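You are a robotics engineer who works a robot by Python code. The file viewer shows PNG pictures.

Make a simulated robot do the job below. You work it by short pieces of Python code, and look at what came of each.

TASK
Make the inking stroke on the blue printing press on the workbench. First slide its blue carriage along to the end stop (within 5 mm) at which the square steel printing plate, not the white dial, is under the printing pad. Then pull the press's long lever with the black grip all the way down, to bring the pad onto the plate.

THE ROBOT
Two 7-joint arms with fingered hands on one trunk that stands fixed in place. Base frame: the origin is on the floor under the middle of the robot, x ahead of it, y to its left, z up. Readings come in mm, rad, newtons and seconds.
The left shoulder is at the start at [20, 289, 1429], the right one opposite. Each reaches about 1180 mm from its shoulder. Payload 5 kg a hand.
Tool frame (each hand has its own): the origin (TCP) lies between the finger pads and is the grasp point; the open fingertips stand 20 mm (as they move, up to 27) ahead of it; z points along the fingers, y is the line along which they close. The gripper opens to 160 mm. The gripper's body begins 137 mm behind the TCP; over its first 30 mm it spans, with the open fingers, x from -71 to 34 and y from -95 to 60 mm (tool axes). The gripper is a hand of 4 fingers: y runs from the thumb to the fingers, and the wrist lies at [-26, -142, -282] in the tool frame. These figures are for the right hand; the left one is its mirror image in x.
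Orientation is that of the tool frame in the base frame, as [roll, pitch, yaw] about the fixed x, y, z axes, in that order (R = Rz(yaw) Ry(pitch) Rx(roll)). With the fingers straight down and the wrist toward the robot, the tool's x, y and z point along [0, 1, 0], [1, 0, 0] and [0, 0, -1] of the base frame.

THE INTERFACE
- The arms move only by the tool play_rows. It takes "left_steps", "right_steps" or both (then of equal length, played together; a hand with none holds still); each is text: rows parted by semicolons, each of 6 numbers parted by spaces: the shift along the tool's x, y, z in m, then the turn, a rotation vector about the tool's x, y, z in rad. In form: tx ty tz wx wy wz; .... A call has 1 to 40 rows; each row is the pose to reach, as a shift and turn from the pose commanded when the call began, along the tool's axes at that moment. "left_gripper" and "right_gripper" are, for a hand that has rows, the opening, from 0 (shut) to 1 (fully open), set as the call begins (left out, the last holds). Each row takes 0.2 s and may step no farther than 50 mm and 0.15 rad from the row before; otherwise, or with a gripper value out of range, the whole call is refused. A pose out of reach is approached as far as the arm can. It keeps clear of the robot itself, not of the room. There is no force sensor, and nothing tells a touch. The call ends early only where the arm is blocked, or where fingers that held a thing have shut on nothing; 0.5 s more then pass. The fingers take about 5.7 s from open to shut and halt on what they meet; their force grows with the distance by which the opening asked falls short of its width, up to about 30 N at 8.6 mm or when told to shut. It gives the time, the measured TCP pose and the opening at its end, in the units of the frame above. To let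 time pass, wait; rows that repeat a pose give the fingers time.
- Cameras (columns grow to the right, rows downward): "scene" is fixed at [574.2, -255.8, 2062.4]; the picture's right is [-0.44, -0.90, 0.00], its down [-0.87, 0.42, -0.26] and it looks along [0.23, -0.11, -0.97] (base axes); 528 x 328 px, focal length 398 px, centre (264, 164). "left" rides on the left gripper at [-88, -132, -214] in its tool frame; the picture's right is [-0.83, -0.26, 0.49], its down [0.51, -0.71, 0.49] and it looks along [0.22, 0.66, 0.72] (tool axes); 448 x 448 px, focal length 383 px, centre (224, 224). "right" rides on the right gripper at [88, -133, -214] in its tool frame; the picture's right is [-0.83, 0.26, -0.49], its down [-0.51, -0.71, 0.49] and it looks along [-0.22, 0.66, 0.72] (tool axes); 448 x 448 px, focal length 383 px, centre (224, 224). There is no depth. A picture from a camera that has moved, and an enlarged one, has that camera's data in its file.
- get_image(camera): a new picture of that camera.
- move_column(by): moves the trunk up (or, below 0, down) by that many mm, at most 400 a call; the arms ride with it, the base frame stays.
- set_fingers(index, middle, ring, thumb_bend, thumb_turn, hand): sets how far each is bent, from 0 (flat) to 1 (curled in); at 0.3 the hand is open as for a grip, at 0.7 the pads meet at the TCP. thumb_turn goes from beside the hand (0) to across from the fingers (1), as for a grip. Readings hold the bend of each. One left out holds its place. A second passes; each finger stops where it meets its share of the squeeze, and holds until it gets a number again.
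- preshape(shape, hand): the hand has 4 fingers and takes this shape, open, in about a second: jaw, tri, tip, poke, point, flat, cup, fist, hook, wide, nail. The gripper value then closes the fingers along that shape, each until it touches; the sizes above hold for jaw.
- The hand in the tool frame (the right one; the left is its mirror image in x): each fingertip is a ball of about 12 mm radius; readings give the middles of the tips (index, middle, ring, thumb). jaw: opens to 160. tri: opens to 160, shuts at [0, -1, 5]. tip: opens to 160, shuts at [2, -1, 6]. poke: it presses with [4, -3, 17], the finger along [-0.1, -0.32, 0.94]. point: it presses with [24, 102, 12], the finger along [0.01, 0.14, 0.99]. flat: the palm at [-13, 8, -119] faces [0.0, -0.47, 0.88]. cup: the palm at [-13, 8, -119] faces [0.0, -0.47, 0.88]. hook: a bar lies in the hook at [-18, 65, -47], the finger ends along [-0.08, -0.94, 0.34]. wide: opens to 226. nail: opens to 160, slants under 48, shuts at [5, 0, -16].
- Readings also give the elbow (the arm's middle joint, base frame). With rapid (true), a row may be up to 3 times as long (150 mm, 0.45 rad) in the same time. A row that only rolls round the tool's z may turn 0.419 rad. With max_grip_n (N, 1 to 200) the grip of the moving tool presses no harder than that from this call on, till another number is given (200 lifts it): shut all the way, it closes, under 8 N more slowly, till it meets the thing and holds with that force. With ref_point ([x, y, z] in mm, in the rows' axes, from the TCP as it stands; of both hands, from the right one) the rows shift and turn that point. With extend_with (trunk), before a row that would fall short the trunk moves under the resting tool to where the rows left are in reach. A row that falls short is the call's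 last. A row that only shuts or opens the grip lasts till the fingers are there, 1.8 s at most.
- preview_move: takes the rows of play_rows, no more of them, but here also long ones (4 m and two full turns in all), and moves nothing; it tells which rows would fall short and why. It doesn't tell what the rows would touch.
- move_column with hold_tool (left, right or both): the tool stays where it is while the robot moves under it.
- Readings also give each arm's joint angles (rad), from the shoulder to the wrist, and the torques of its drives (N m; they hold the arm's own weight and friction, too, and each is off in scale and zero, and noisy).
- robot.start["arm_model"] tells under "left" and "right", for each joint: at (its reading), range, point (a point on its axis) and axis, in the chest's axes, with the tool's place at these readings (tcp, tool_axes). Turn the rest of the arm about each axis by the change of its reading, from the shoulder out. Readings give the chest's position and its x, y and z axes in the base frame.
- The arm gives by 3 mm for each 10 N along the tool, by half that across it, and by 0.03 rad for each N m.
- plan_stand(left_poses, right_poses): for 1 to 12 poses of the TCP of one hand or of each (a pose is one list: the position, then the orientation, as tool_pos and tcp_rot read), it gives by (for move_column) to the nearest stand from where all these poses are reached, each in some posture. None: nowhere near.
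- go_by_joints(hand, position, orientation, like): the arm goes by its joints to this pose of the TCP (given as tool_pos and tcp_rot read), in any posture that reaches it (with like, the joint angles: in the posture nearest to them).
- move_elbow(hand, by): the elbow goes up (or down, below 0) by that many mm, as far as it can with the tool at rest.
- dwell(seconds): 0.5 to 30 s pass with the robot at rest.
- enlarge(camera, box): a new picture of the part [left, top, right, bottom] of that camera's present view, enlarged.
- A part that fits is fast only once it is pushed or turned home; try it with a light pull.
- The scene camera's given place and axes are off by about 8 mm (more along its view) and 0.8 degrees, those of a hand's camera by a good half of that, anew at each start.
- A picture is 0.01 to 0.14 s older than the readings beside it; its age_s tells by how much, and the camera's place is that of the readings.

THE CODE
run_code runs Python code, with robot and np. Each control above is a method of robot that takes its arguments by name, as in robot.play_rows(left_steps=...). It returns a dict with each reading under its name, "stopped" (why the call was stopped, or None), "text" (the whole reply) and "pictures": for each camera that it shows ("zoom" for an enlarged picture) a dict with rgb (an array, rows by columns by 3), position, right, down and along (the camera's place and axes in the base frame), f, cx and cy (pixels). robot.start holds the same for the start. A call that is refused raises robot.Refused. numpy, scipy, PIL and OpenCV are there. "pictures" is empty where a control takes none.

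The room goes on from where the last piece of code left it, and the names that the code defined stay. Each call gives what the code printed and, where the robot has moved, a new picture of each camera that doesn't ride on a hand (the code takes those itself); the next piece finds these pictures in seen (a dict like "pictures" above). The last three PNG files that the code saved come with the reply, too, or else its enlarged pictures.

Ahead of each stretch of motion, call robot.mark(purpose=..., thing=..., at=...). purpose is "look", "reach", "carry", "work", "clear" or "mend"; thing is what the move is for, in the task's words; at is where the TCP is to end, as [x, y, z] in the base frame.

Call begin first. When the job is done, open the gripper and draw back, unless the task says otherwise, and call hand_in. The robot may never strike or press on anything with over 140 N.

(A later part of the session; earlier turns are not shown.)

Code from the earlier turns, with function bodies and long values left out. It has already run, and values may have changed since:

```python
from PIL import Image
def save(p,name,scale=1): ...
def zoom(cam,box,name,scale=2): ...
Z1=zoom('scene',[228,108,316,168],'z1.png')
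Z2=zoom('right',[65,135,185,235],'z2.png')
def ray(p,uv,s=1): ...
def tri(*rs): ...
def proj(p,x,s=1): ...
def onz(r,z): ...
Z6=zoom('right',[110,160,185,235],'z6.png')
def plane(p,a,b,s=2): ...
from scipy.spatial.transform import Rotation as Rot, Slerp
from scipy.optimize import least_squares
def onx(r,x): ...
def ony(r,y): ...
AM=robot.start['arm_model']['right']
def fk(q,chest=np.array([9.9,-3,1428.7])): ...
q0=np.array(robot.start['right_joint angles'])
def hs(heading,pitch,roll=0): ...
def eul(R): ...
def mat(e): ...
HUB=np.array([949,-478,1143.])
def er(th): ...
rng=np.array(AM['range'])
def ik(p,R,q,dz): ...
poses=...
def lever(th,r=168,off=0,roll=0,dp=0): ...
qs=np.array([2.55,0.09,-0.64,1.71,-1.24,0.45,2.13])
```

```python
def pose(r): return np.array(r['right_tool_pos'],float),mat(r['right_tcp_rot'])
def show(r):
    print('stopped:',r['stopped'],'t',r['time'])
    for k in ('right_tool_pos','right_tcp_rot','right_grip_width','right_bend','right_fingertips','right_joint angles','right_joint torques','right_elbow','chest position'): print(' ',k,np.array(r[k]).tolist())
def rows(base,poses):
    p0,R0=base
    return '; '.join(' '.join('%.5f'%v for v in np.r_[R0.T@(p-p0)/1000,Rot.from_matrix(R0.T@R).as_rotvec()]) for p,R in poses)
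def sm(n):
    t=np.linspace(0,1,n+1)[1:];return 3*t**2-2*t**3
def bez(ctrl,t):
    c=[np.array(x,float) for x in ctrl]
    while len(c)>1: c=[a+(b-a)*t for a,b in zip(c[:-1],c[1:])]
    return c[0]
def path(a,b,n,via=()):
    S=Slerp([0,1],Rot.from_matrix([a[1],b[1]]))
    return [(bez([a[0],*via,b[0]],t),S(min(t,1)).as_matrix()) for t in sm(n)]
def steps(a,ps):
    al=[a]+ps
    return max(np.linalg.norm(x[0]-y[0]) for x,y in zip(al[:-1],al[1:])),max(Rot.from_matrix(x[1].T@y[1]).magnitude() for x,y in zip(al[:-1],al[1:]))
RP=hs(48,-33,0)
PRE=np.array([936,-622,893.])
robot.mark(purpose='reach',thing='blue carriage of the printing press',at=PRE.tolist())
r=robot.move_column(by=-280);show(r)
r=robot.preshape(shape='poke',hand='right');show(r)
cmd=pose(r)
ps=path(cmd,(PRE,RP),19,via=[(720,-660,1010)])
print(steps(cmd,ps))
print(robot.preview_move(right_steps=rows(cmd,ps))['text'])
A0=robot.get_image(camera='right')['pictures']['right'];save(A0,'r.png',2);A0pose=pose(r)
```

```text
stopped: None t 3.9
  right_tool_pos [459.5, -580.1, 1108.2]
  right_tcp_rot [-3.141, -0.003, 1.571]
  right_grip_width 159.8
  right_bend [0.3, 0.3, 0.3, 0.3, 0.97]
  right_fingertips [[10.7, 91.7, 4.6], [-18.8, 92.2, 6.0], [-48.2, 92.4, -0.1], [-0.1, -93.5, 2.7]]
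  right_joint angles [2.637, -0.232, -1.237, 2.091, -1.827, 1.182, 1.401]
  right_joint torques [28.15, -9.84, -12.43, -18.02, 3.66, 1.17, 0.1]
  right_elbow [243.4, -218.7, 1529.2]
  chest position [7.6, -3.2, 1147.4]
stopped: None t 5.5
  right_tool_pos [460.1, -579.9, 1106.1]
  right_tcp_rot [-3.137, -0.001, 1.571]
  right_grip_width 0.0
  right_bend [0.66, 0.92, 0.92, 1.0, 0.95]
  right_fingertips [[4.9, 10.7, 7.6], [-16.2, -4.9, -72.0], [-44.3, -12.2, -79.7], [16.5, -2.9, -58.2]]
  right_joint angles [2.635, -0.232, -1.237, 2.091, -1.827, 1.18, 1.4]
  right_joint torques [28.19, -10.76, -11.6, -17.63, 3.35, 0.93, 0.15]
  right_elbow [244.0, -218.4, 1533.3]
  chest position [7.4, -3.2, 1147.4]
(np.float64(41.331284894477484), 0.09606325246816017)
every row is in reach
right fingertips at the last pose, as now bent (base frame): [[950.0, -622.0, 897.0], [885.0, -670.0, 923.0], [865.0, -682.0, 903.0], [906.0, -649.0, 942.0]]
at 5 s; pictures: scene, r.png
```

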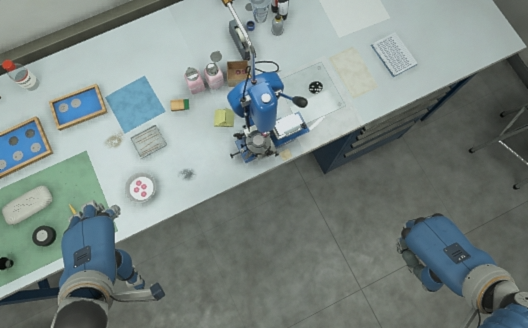

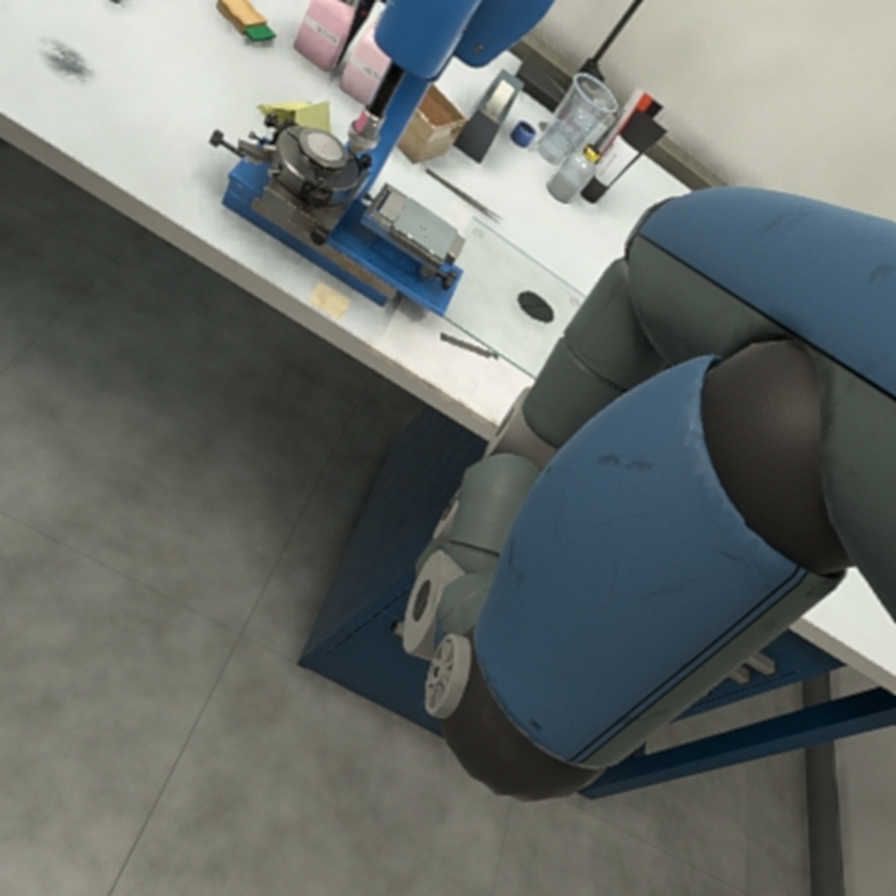

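```python
A1=zoom('right',[160,85,240,165],'a1.png')
A2=zoom('right',[100,35,220,155],'a2.png')
r=robot.get_image(camera='right');print(r['text'])
```

```text
taken
at 5 s; pictures: a1.png, a2.png
```

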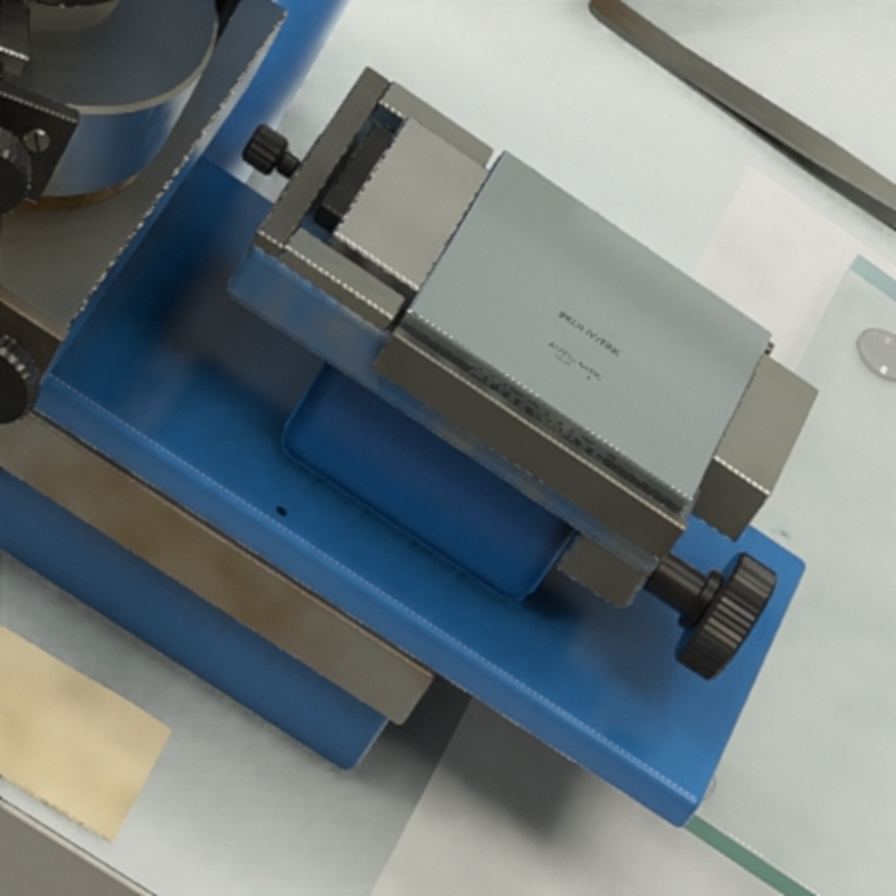

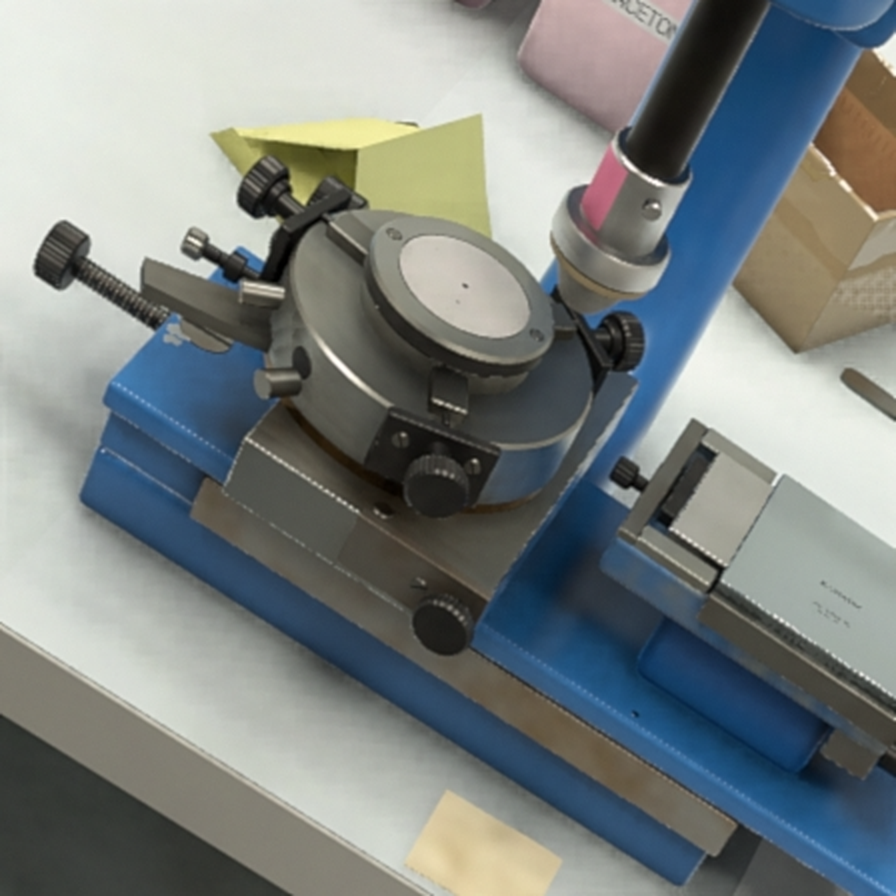

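```python
for k,(a,b,c) in {'blockBack':((811,65),(788,452),(817,391)),'blockFront':((862,160),(727,562),(768,493)),'hole':((677,359),(329,568),(281,511))}.items(): print(k,*tri(ray(Z1,a,2),ray(Z6,b,2),ray(A1,c,2)),*tri(ray(Z6,b,2),ray(A1,c,2)))
PRE=np.array([932,-622,888.])
ps=path(cmd,(PRE,RP),19,via=[(740,-670,1010)])
r=robot.play_rows(right_steps=rows(cmd,ps));show(r);cmd=ps[-1]
p,R=pose(r);print('tips',p+np.array(r['right_fingertips'])@R.T); Bpose=pose(r)
B0=robot.get_image(camera='right')['pictures']['right'];save(B0,'r.png',2)
S1=zoom('scene',[250,90,350,152],'s1.png')
```

```text
blockBack [ 958.509 -563.916  891.076] [3.5, 1.6, 2.0] [ 960.171 -565.716  890.428] [0.3, 0.3]
blockFront [ 925.851 -563.536  890.76 ] [3.2, 1.1, 2.1] [ 923.87  -564.782  893.196] [0.4, 0.4]
hole [ 908.08  -497.266  845.358] [2.8, 1.2, 1.7] [ 908.71  -498.598  845.452] [0.3, 0.3]
stopped: None t 9.8
  right_tool_pos [933.1, -623.4, 890.8]
  right_tcp_rot [-3.14, -0.995, 0.832]
  right_grip_width 0.0
  right_bend [0.71, 0.93, 0.95, 1.0, 1.0]
  right_fingertips [[4.9, 0.6, 5.1], [-15.7, -5.2, -74.5], [-45.0, -11.0, -87.1], [11.5, -5.0, -65.1]]
  right_joint angles [1.93, 0.354, -0.552, 1.115, -1.065, 0.841, 2.229]
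  right_joint torques [55.59, -10.29, -5.41, -18.76, 3.41, 2.73, -0.17]
  right_elbow [417.5, -461.8, 1266.0]
  chest position [10.0, -5.2, 1149.2]
tips [[ 938.215 -618.663  892.132]
 [ 881.503 -672.499  918.201]
 [ 859.365 -688.22   900.492]
 [ 896.923 -655.846  935.897]]
at 10 s; pictures: scene, r.png, s1.png
```

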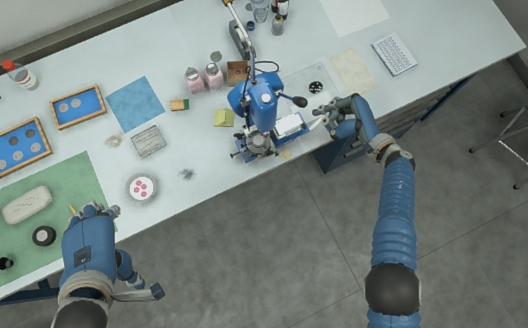

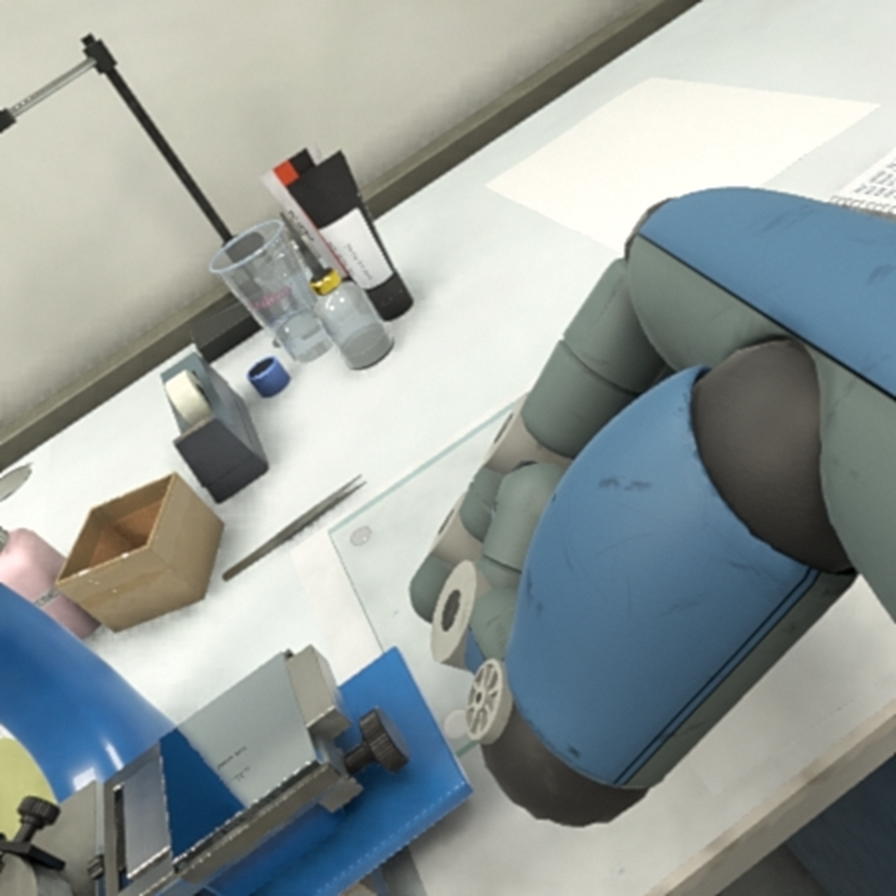

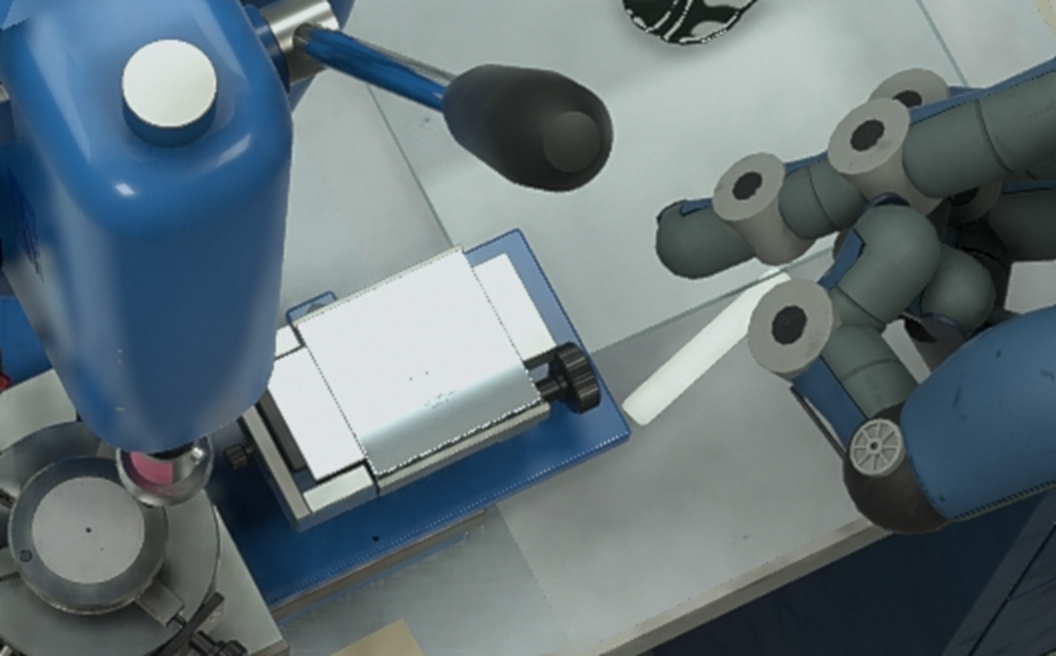

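```python
B1=zoom('right',[110,270,260,420],'b1.png')
tip=p+R@np.array(r['right_fingertips'][0]); tipB=tip.copy()
print(proj(B1,tip,2),proj(S1,tip,2))
print({k:v for k,v in B1.items() if k!='rgb'})
B2=zoom('right',[0,248,200,448],'b2.png')
```

```text
[659.576 194.549] [708.885 227.345]
{'position': array([ 745.6, -631.1, 1081.9]), 'right': array([-0.388, -0.813, -0.434]), 'down': array([-0.435,  0.577, -0.691]), 'along': array([ 0.812, -0.079, -0.578]), 'f': 1142.8, 'cx': 340.5, 'cy': -137.4, 'age_s': 0.019}
at 10 s; pictures: b1.png, b2.png
```

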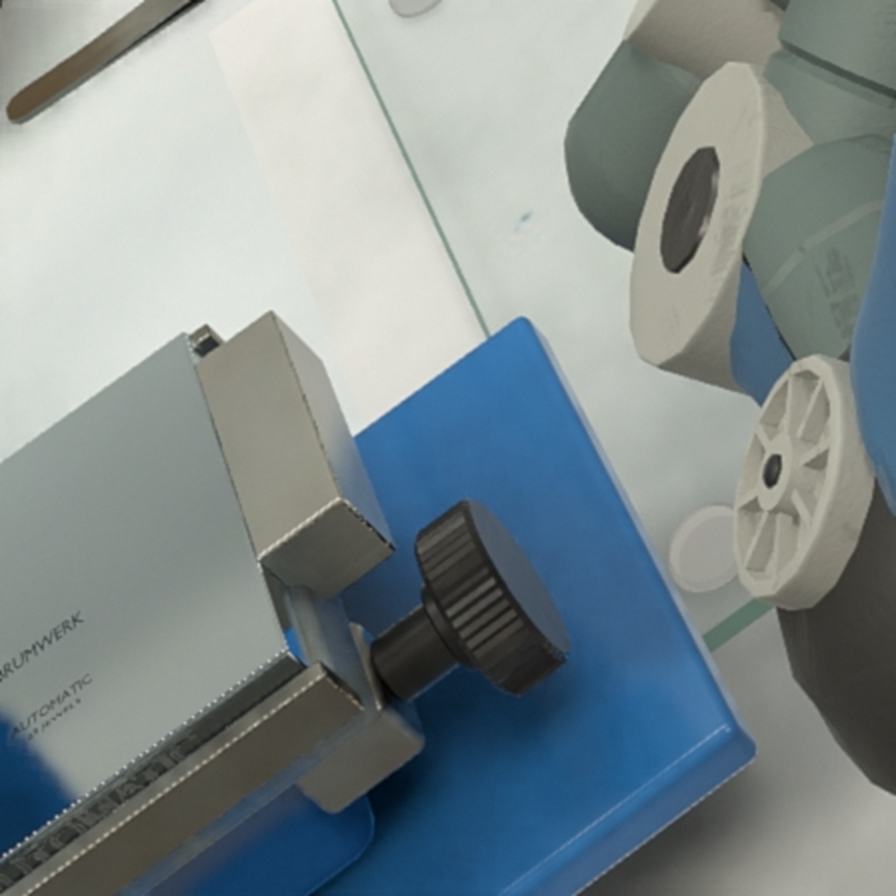

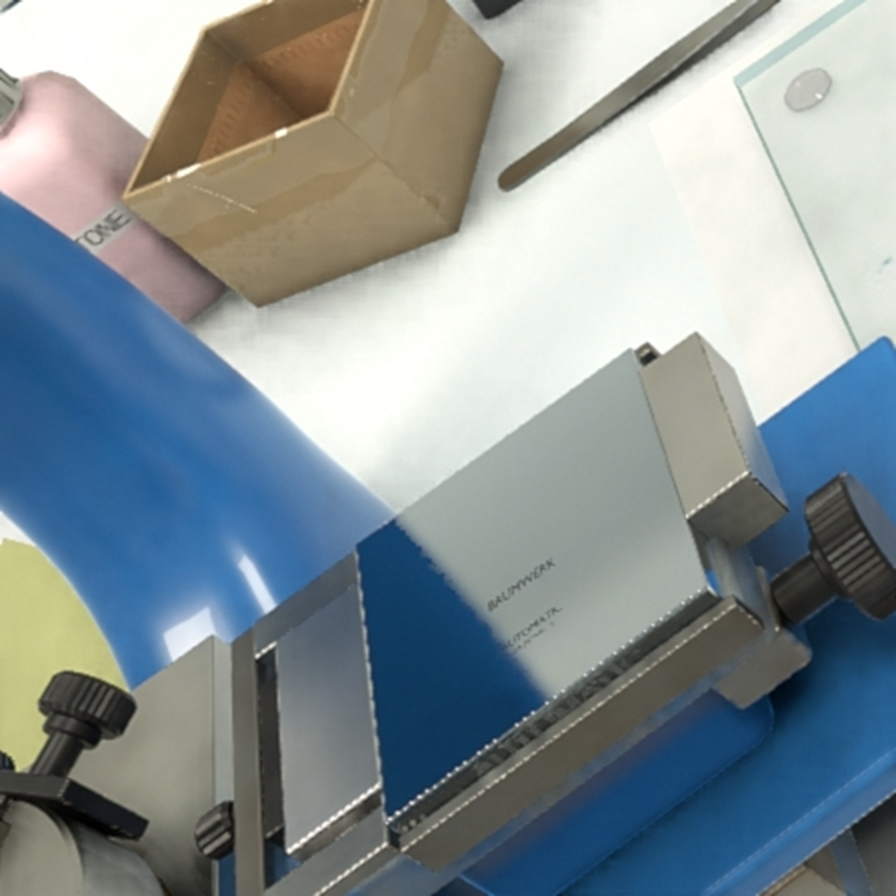

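```python
P0=pose(robot.start)
views={}
for n in 'Z0 Z1 Z4 Z8 Z9 S1'.split(): views[n]=(globals()[n],'s',None)
for n in 'R0 Z2 Z3 Z5 Z6 Z7'.split(): views[n]=(globals()[n],'0',P0[1])
for n in 'A0 A1 A2'.split(): views[n]=(globals()[n],'A',A0pose[1])
for n in 'B0 B1 B2'.split(): views[n]=(globals()[n],'B',Bpose[1])
obs={
'dial':{'Z1':(379,351),'Z6':(86,89),'A2':(465,286)},
'hole':{'Z1':(677,359),'Z6':(329,568),'A1':(281,511)},
'blockBack':{'Z1':(811,65),'Z6':(788,452),'A1':(817,391),'B1':(272,311)},
'blockFront':{'Z1':(862,160),'Z6':(727,562),'A1':(768,493),'B1':(341,497)},
'blockFrontLow':{'Z6':(712,590),'A1':(737,541),'B1':(395,548)},
'p1':{'Z1':(766,60),'Z6':(752,407),'A1':(770,335),'B1':(187,334)},
'p2':{'Z6':(655,572),'A1':(690,503),'B1':(288,648)},
'p3':{'Z6':(419,433),'A1':(411,313),'B2':(388,820)},
'p4':{'Z1':(594,140),'Z6':(516,261),'A1':(503,151),'B2':(356,548)},
'cRB':{'Z1':(825,40),'Z6':(813,551),'A1':(805,564),'B1':(524,317)},
'text':{'Z6':(580,429),'A1':(589,335),'B2':(521,585)},
'text2':{'Z6':(564,457),'A1':(575,362),'B2':(532,629)},
't1':{'Z1':(705,444),'Z6':(248,734),'A1':(170,731)},
't2':{'Z1':(752,532),'Z6':(188,846),'A1':(114,840)},
't3':{'Z1':(657,580),'Z6':(36,765),'A2':(405,860)},
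't4':{'Z1':(609,493),'Z6':(101,654),'A2':(449,791)},
'knobL':{'Z1':(87,523),'Z2':(88,267),'A2':(62,256)},
'knobR':{'Z1':(885,192),'Z6':(707,648),'A1':(726,615),'B1':(493,597)},
'cap':{'Z4':(767,397),'Z5':(551,180)},
'rodbase':{'Z4':(467,281),'Z5':(294,664)},
'topknob':{'Z4':(314,331),'Z5':(133,324)},
'pen':{'Z1':(281,263),'Z2':(411,119)},
'bluecap':{'Z9':(269,126),'Z3':(790,607),'A0':(525,127),'B0':(264,368)},
'paper':{'Z9':(735,197),'B0':(640,262)},
'paper2':{'Z9':(1001,94),'B0':(880,104)},
'foot':{'Z9':(628,355),'R0':(378,367),'A0':(477,234),'B2':(808,90)},
'padscrew':{'Z6':(291,42),'A2':(652,209)},
'tip':{'S1':(695,240)},
}
del obs['paper']
known={'tip':(tipB,2.0)}
def corr(n,c):
    p,g,R=views[n];q=dict(p)
    if g=='s': dR=Rot.from_rotvec(c['s'][3:]).as_matrix();dp=c['s'][:3]
    else:
        e=c['h']+c.get(g,np.zeros(6));dR=Rot.from_rotvec(R@e[3:]).as_matrix();dp=R@e[:3]
    q['position']=p['position']+dp
    for k in ('right','down','along'): q[k]=dR@p[k]
    return q
def BA():
    gs=['s','h']+sorted({v[1] for v in views.values()}-{'s'});ks=list(obs)
    sig=np.array([[5]*3+[.009]*3,[3]*3+[.005]*3]+[[.5]*3+[.0015]*3]*(len(gs)-2))
    X0=[known[k][0] if k in known else tri(*[ray(views[n][0],uv,2) for n,uv in obs[k].items()])[0] for k in ks]
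    def un(x): return dict(zip(gs,x[:6*len(gs)].reshape(-1,6)*sig)),dict(zip(ks,x[6*len(gs):].reshape(-1,3)))
    def f(x):
        c,X=un(x);V={n:corr(n,c) for n in views};res=[x[:6*len(gs)]]
        for k in ks:
            for n,uv in obs[k].items(): res.append((proj(V[n],X[k],2)-uv)/2.)
            if k in known: res.append((X[k]-known[k][0])/known[k][1])
        return np.concatenate(res)
    s=least_squares(f,np.r_[np.zeros(6*len(gs)),np.ravel(X0)],loss='soft_l1',x_scale='jac')
    c,X=un(s.x);print('cost',s.cost,'max',abs(s.fun).max());return c,X
C,X=BA()
for k,v in C.items(): print(k,v[:3],np.degrees(v[3:]))
for k,v in X.items(): print(k,v.round(1))
```

```text
cost 157.64953783787723 max 95.293796928152
s [ 0.444 -7.128 10.48 ] [ 0.154  0.036 -0.026]
h [-3.218 -2.964  0.8  ] [ 0.024 -0.128 -0.214]
0 [-0.014  0.2   -0.043] [-0.055 -0.005  0.022]
A [ 0.024 -0.087  0.045] [ 0.033 -0.02   0.001]
B [-0.072 -0.168  0.02 ] [ 0.018  0.014 -0.042]
dial [ 933.1 -414.6  902.1]
hole [ 911.  -501.3  839.2]
blockBack [ 962.4 -568.7  885.3]
blockFront [ 929.7 -568.5  885.2]
blockFrontLow [ 929.2 -569.   874. ]
p1 [ 969.1 -557.3  884.7]
p2 [ 917.6 -557.   883.9]
p3 [ 916.5 -502.3  884.7]
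p4 [ 969.3 -501.4  884.4]
cRB [ 983.  -588.3  838.4]
text [ 938.5 -529.3  885.3]
text2 [ 930.1 -529.4  885. ]
t1 [ 894.2 -505.   797.9]
t2 [ 862.5 -506.1  798.6]
t3 [ 861.4 -472.   798.9]
t4 [ 892.8 -471.2  798.6]
knobL [ 943.2 -322.2  834.6]
knobR [ 923.6 -574.6  863.8]
cap [ 840.7 -482.8 1305. ]
rodbase [ 946.2 -483.3 1149.4]
topknob [ 931.2 -439.1 1194.9]
pen [ 947.3 -393.6  966.6]
bluecap [1369.  -591.1  816.3]
paper2 [ 1178.  -1067.7   799.1]
foot [1111.7 -593.3  800.9]
padscrew [ 924.8 -445.2  953.1]
tip [ 938.7 -619.8  892.6]
at 10 s; pictures: none, as the robot has not moved
```

```python
def resid(th=3):
    for k in obs:
        for n,uv in obs[k].items():
            e=proj(corr(n,C),X[k],2)-uv
            if np.linalg.norm(e)>th: print(k,n,e.round(1))
resid()
```

```text
blockFront Z6 [ 4.6 -2.8]
p1 Z6 [-1.2 -3. ]
p2 Z6 [3.  1.6]
p2 A1 [-1.8 -3.2]
t2 Z1 [ 3.3 -0.9]
rodbase Z4 [ 2.6 -2.3]
foot Z9 [-190.6   87.3]
at 10 s; pictures: none, as the robot has not moved
```

```python
del obs['foot']['Z9']
C,X=BA();resid()
for k,v in C.items(): print(k,v[:3],np.degrees(v[3:]))
for k,v in X.items(): print(k,v.round(1))
from PIL import ImageDraw
def over(p,balls,name,s=2):
    im=Image.fromarray(p['rgb'].astype(np.uint8));im=im.resize((im.width*s,im.height*s),Image.LANCZOS);d=ImageDraw.Draw(im)
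    for x,rad in balls:
        x=np.array(x,float);v=x-p['position'];v/=np.linalg.norm(v);a=np.cross(v,[0,0,1.]);a/=np.linalg.norm(a);b=np.cross(v,a)
        d.line([tuple(proj(p,x+rad*(a*np.cos(t)+b*np.sin(t)),s)) for t in np.linspace(0,2*np.pi,40)],fill=(255,0,0))
    im.save(name)
over(corr('B1',C),[(tipB,12),((948,-580.7,880),12)],'o1.png')
over(corr('S1',C),[(tipB,12),((948,-580.7,880),12)],'o2.png')
```

```text
cost 20.16269835844045 max 2.3085981034988095
blockFront Z6 [ 4.6 -2.8]
p1 Z6 [-1.2 -2.9]
p2 Z6 [3.  1.6]
p2 A1 [-1.8 -3.2]
t2 Z1 [ 3.3 -0.9]
rodbase Z4 [ 2.5 -2.3]
s [-0.123 -6.833 10.703] [ 0.149 -0.004 -0.073]
h [-2.999 -2.696  0.75 ] [ 0.027 -0.137 -0.183]
0 [ 0.002  0.197 -0.034] [-0.057 -0.003  0.02 ]
A [ 0.019 -0.082  0.031] [ 0.031 -0.019 -0.001]
B [-0.08  -0.167  0.023] [ 0.021  0.011 -0.034]
dial [ 933.3 -414.8  902.1]
hole [ 911.2 -501.5  839.3]
blockBack [ 962.5 -568.8  885.5]
blockFront [ 929.8 -568.7  885.3]
blockFrontLow [ 929.3 -569.1  874.1]
p1 [ 969.1 -557.4  884.9]
p2 [ 917.7 -557.1  884. ]
p3 [ 916.7 -502.4  884.8]
p4 [ 969.4 -501.6  884.6]
cRB [ 983.  -588.4  838.6]
text [ 938.6 -529.5  885.4]
text2 [ 930.2 -529.5  885.2]
t1 [ 894.4 -505.1  798. ]
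t2 [ 862.7 -506.2  798.8]
t3 [ 861.6 -472.1  799. ]
t4 [ 893.  -471.4  798.7]
knobL [ 943.6 -322.4  834.5]
knobR [ 923.7 -574.8  864. ]
cap [ 840.6 -482.9 1305.3]
rodbase [ 946.2 -483.5 1149.6]
topknob [ 931.2 -439.3 1195.1]
pen [ 947.5 -393.7  966.7]
bluecap [1369.7 -591.6  816. ]
paper2 [ 1178.4 -1068.6   798.5]
foot [1116.7 -592.8  797. ]
padscrew [ 925.  -445.3  953.2]
tip [ 938.7 -620.   892.6]
at 10 s; pictures: o1.png, o2.png
```

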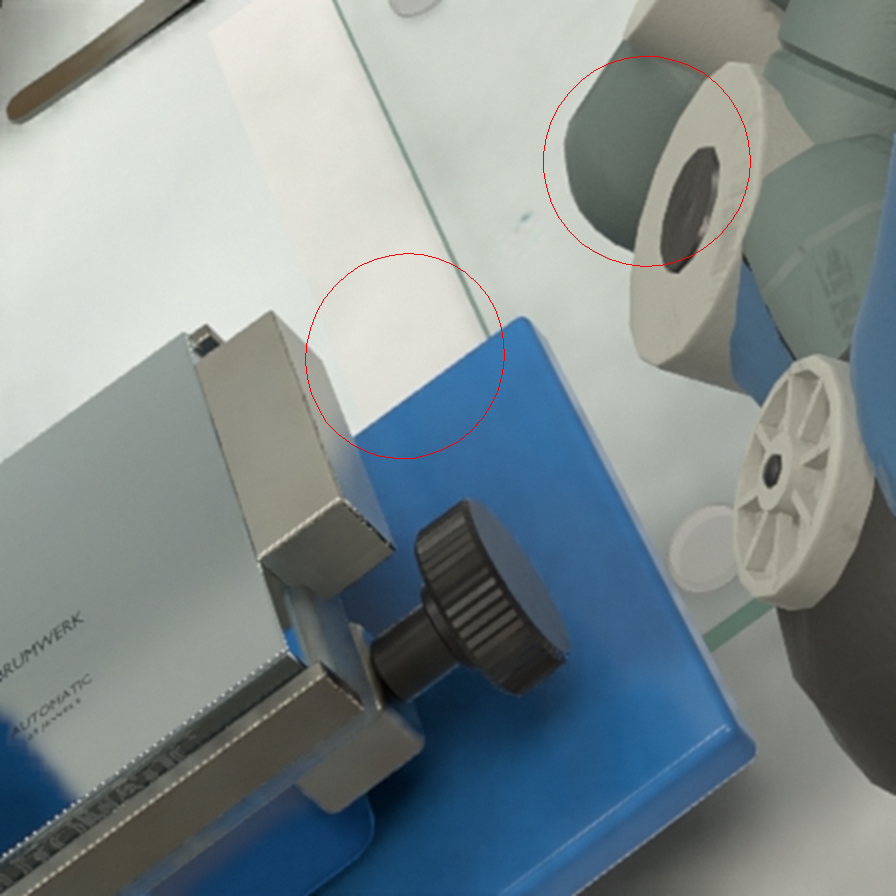

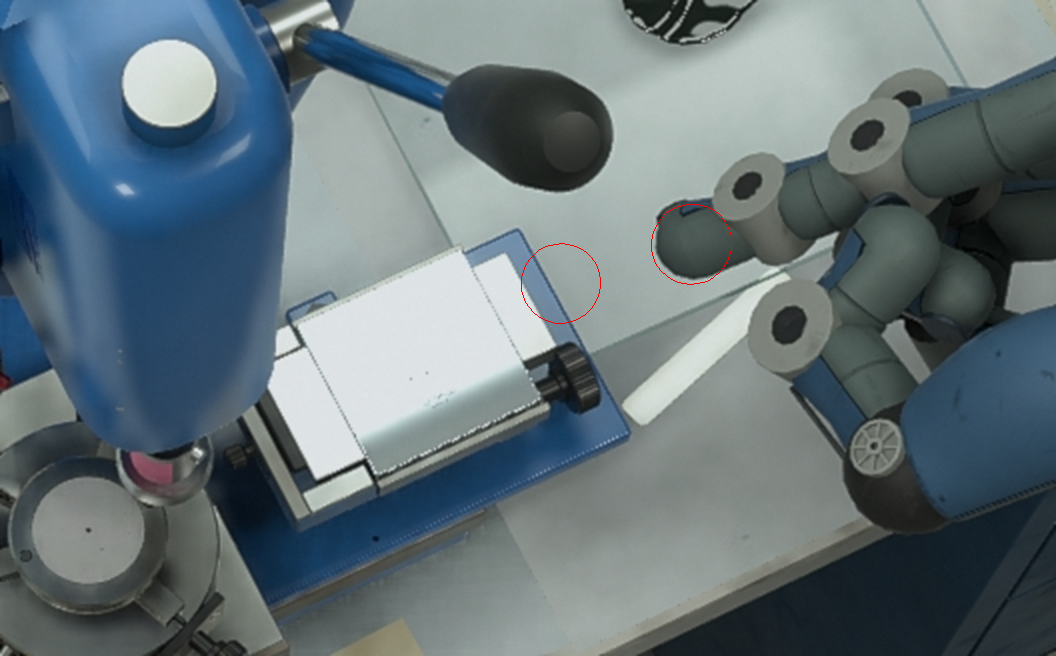

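```python
cmd=pose(r);Rc=cmd[1];toff=Rc@np.array(r['right_fingertips'][0])
def T(x,y,z): return np.array([x,y,z],float)-toff
robot.mark(purpose='reach',thing='blue carriage of the printing press',at=T(948,-584,879.5).tolist())
ps=path(cmd,(T(948,-584,879.5),Rc),5,via=[T(948,-606,879.5)])
r=robot.play_rows(right_steps=rows(cmd,ps));show(r);cmd=ps[-1]
def tips(r):
    p,R=pose(r);return p+np.array(r['right_fingertips'])@R.T
print(tips(r)[0])
C1=zoom('right',[110,230,260,380],'c1.png')
S2=zoom('scene',[228,108,316,168],'s2.png')
```

```text
stopped: None t 12.2
  right_tool_pos [940.1, -587.2, 880.2]
  right_tcp_rot [3.128, -0.998, 0.848]
  right_grip_width 0.0
  right_bend [0.71, 0.93, 0.95, 1.0, 1.0]
  right_fingertips [[4.9, 0.6, 5.1], [-15.7, -5.2, -74.5], [-45.0, -11.0, -87.1], [11.5, -5.0, -65.1]]
  right_joint angles [1.936, 0.309, -0.518, 1.171, -0.995, 0.819, 2.157]
  right_joint torques [55.94, -9.13, -5.85, -18.54, 3.0, 2.97, -0.1]
  right_elbow [424.1, -442.9, 1270.1]
  chest position [10.0, -5.0, 1149.2]
[ 945.189 -582.442  881.558]
at 12 s; pictures: scene, c1.png, s2.png
```

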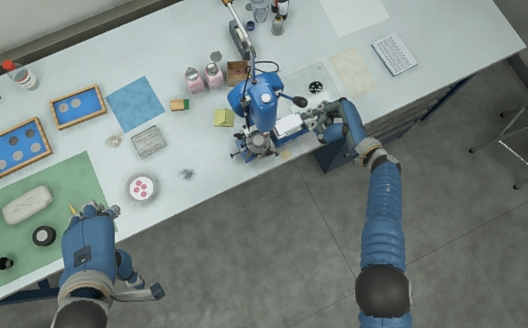

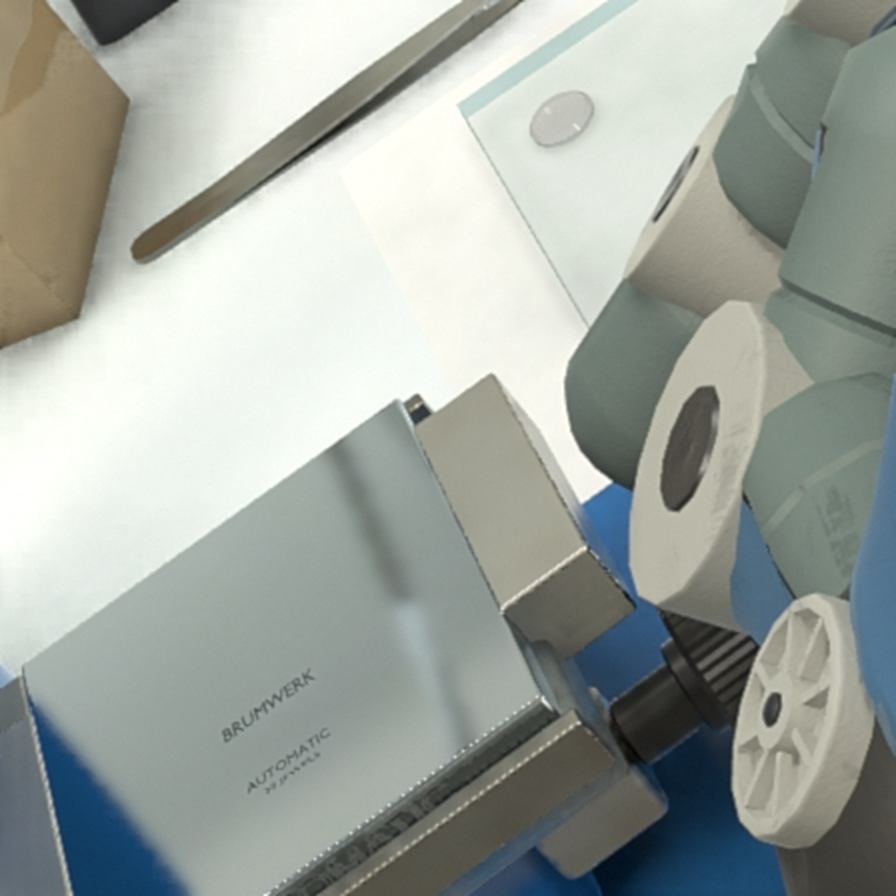

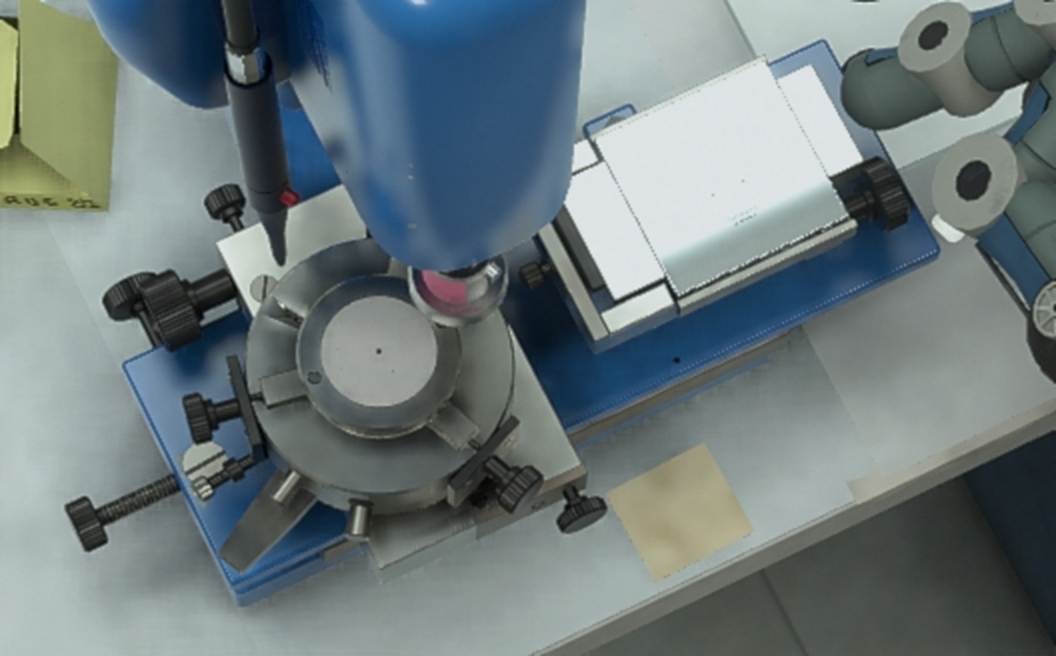

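```python
def hcorr(p,R):
    views['_']=(p,'_',R);q=corr('_',C);del views['_'];return q
def scorr(p):
    views['_']=(p,'s',None);q=corr('_',C);del views['_'];return q
V=hcorr(C1,pose(r)[1])
o={'blockBack':(493,374),'blockFront':(588,546),'blockFrontLow':(635,604),'p1':(399,400),'p2':(537,695),'p4':(24,668),'text':(268,705),'text2':(289,764),'foot':(562,118)}
for k,uv in o.items(): print(k,(proj(V,X[k],2)-uv).round(1))
s=least_squares(lambda d:np.concatenate([proj(V,X[k]-d,2)-uv for k,uv in o.items()]),np.zeros(3));print(s.x,abs(s.fun).max())
```

```text
blockBack [-3.1  4.1]
blockFront [-4.1  7.7]
blockFrontLow [-0.5  5.3]
p1 [-0.1  4.1]
p2 [1.9 5.7]
p4 [-5.8  7.3]
text [-2.3  7.1]
text2 [-3.2  3.3]
foot [-2.8  3.9]
[-0.9    0.402  0.355] 3.8106904693290744
at 12 s; pictures: none, as the robot has not moved
```

```python
rfree=r
a=cmd[0].copy()
robot.mark(purpose='work',thing='blue carriage of the printing press, slide it to the end stop',at=(a+[2,93,-2]).tolist())
ps=[(a+np.array([2*min(1,(i+1)/2),93*t,-2*min(1,(i+1)/2)]),Rc) for i,t in enumerate(sm(16))]
r=robot.play_rows(right_steps=rows(cmd,ps));show(r);cmd=ps[-1]
print(tips(r)[0])
D1=zoom('right',[0,180,268,448],'d1.png');Dpose=pose(r)
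S3=zoom('scene',[200,118,288,178],'s3.png')
```

```text
stopped: None t 15.8
  right_tool_pos [942.7, -495.2, 877.3]
  right_tcp_rot [3.132, -0.999, 0.844]
  right_grip_width 0.0
  right_bend [0.71, 0.93, 0.95, 1.0, 1.0]
  right_fingertips [[4.8, 2.1, 5.2], [-15.7, -5.2, -74.5], [-45.0, -11.0, -87.1], [11.5, -5.0, -65.1]]
  right_joint angles [1.991, 0.176, -0.473, 1.347, -0.827, 0.792, 2.014]
  right_joint torques [55.5, -9.31, -5.47, -17.14, 2.15, 4.1, -0.17]
  right_elbow [432.2, -384.4, 1302.5]
  chest position [9.7, -3.4, 1148.3]
[ 948.927 -491.432  878.534]
at 16 s; pictures: scene, d1.png, s3.png
```

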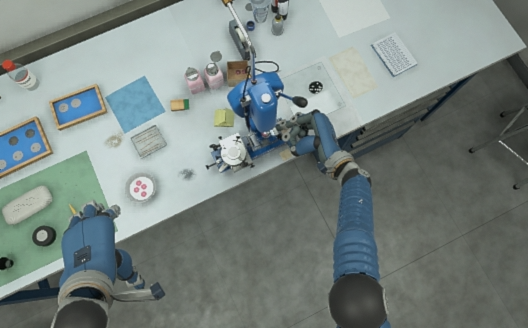

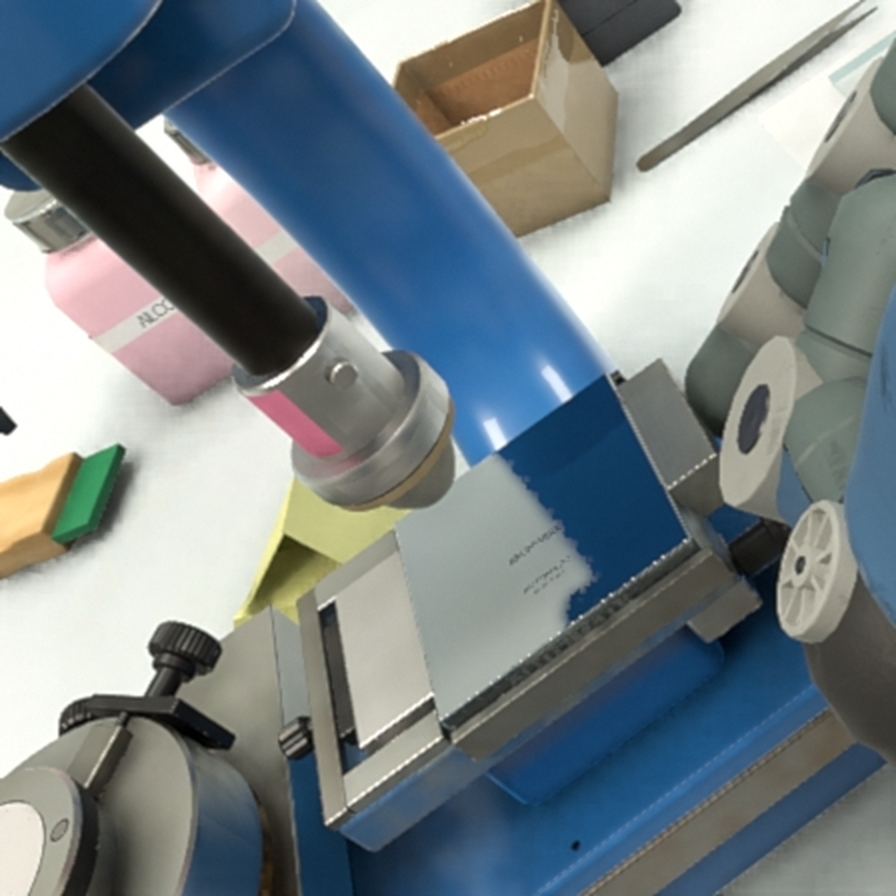

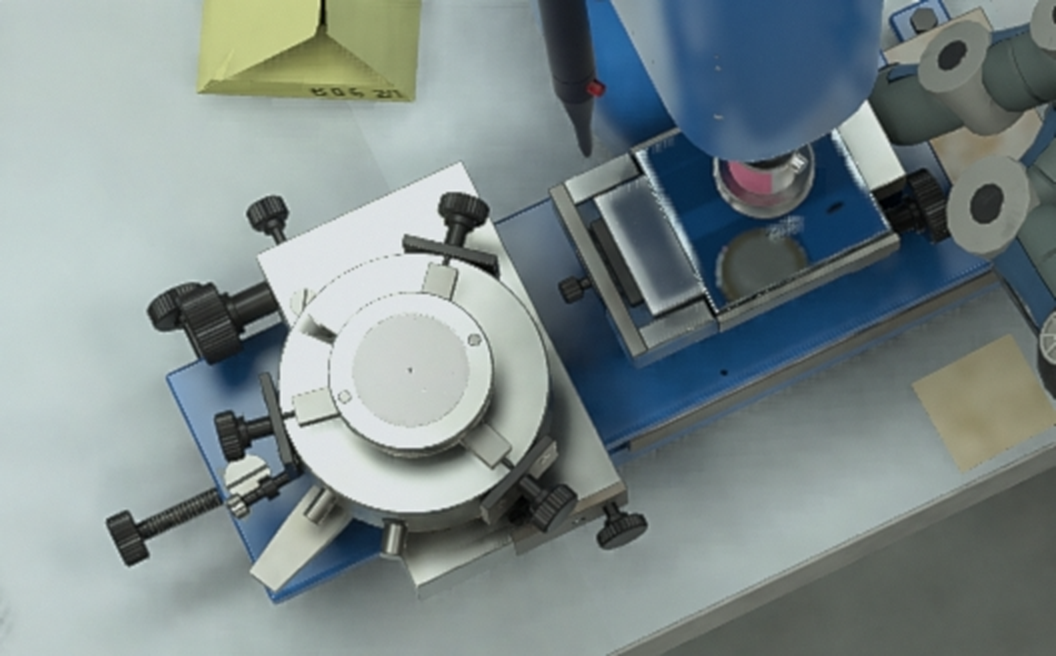

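```python
V=scorr(S3)
for k,uv in {'dial':(410,370),'hole':(724,372),'t1':(1006,335)}.items(): print(k,onz(ray(V,uv,2),X[k][2])-X[k])
V=hcorr(D1,Dpose[1])
for k,uv in {'hole':(575,846),'blockBack':(661,360),'p4':(396,528),'text2':(548,577)}.items(): print(k,onz(ray(V,uv,2),X[k][2])-X[k])
print('padscrew',proj(V,X['padscrew'],2))
over(V,[((931.5,-439.3,z),rr) for z,rr in [(1010,8),(970,8),(935,15),(925,9),(885,1)]],'o1.png')
```

```text
dial [-0.438 85.982  0.   ]
hole [-0.373 85.837 -0.   ]
t1 [0.462 1.448 0.   ]
hole [ 1.728 85.361  0.   ]
blockBack [ 0.904 85.383  0.   ]
p4 [ 0.693 84.897  0.   ]
text2 [ 1.179 85.247  0.   ]
padscrew [335.956 381.535]
at 16 s; pictures: o1.png
```

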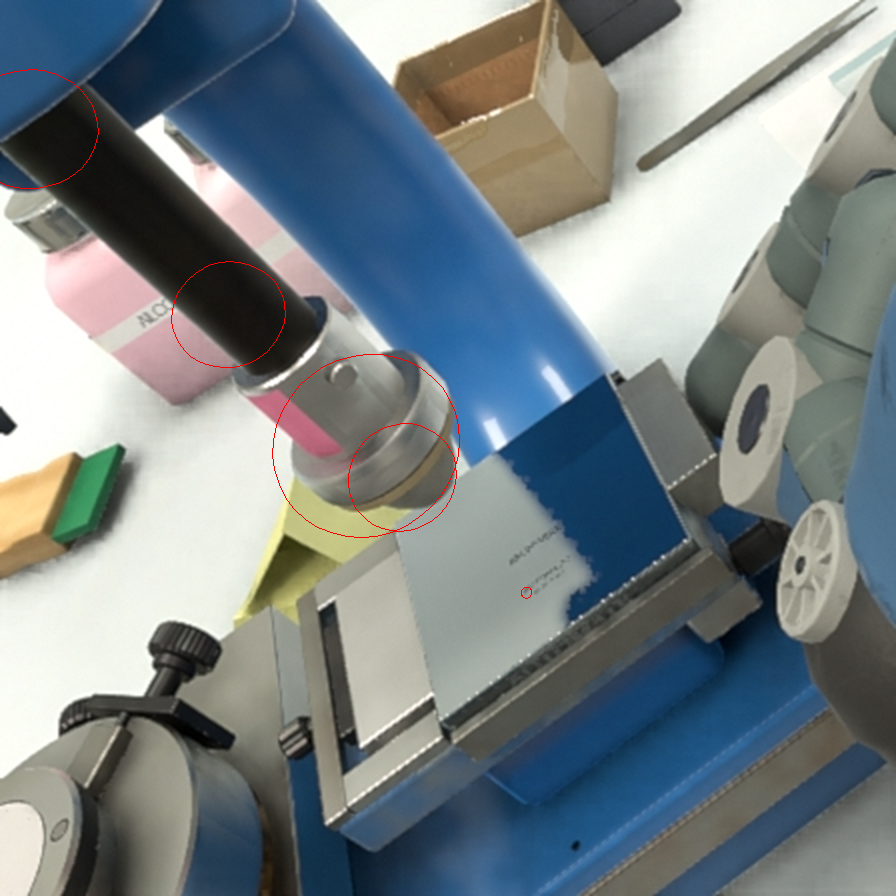

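```python
a=cmd[0].copy()
robot.mark(purpose='work',thing='blue carriage of the printing press, seat it on the end stop',at=(a+[0,7,0]).tolist())
ps=[(a+np.array([0,7*t,0]),Rc) for t in (0.35,0.7,1)]
r=robot.play_rows(right_steps=rows(cmd,ps));show(r);cmd=ps[-1]
print(tips(r)[0])
E1=zoom('right',[0,180,268,448],'e1.png');Epose=pose(r)
S4=zoom('scene',[200,118,288,178],'s4.png')
import cv2
def track(pa,pb,uv,h=14,s=2,w=30):
    g=lambda p:cv2.resize(cv2.cvtColor(p['rgb'].astype(np.uint8),cv2.COLOR_RGB2GRAY),None,fx=s,fy=s,interpolation=cv2.INTER_CUBIC)
    A,B=g(pa),g(pb);u,v=uv;h*=s;w*=s
    t=A[v-h:v+h,u-h:u+h];u0,v0=max(0,u-h-w),max(0,v-h-w)
    m=cv2.matchTemplate(B[v0:v+h+w,u0:u+h+w],t,cv2.TM_CCOEFF_NORMED);_,sc,_,l=cv2.minMaxLoc(m)
    return (u0+l[0]+h,v0+l[1]+h),sc
for uv,z in [((410,370),902),((127,538),835),((622,530),860)]:
    u2,sc=track(S3,S4,uv,h=25)
    print(u2,sc,onz(ray(scorr(S4),u2,2),z)-onz(ray(scorr(S3),uv,2),z))
```

```text
stopped: None t 16.9
  right_tool_pos [941.7, -490.6, 877.8]
  right_tcp_rot [3.132, -0.997, 0.84]
  right_grip_width 0.0
  right_bend [0.71, 0.93, 0.95, 1.0, 1.0]
  right_fingertips [[4.8, 2.1, 5.2], [-15.7, -5.2, -74.5], [-45.0, -11.0, -87.1], [11.5, -5.0, -65.1]]
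  right_joint angles [1.998, 0.168, -0.469, 1.361, -0.817, 0.789, 2.004]
  right_joint torques [55.56, -11.85, -2.87, -16.88, 1.58, 4.99, -0.26]
  right_elbow [433.7, -380.3, 1300.9]
  chest position [9.8, -3.8, 1148.3]
[ 947.943 -486.855  879.02 ]
(398, 376) 0.9235831499099731 [-0.121  3.77   0.   ]
(115, 544) 0.9934333562850952 [-0.123  3.91   0.   ]
(610, 536) 0.990243136882782 [-0.099  3.879  0.   ]
at 17 s; pictures: scene, e1.png, s4.png
```

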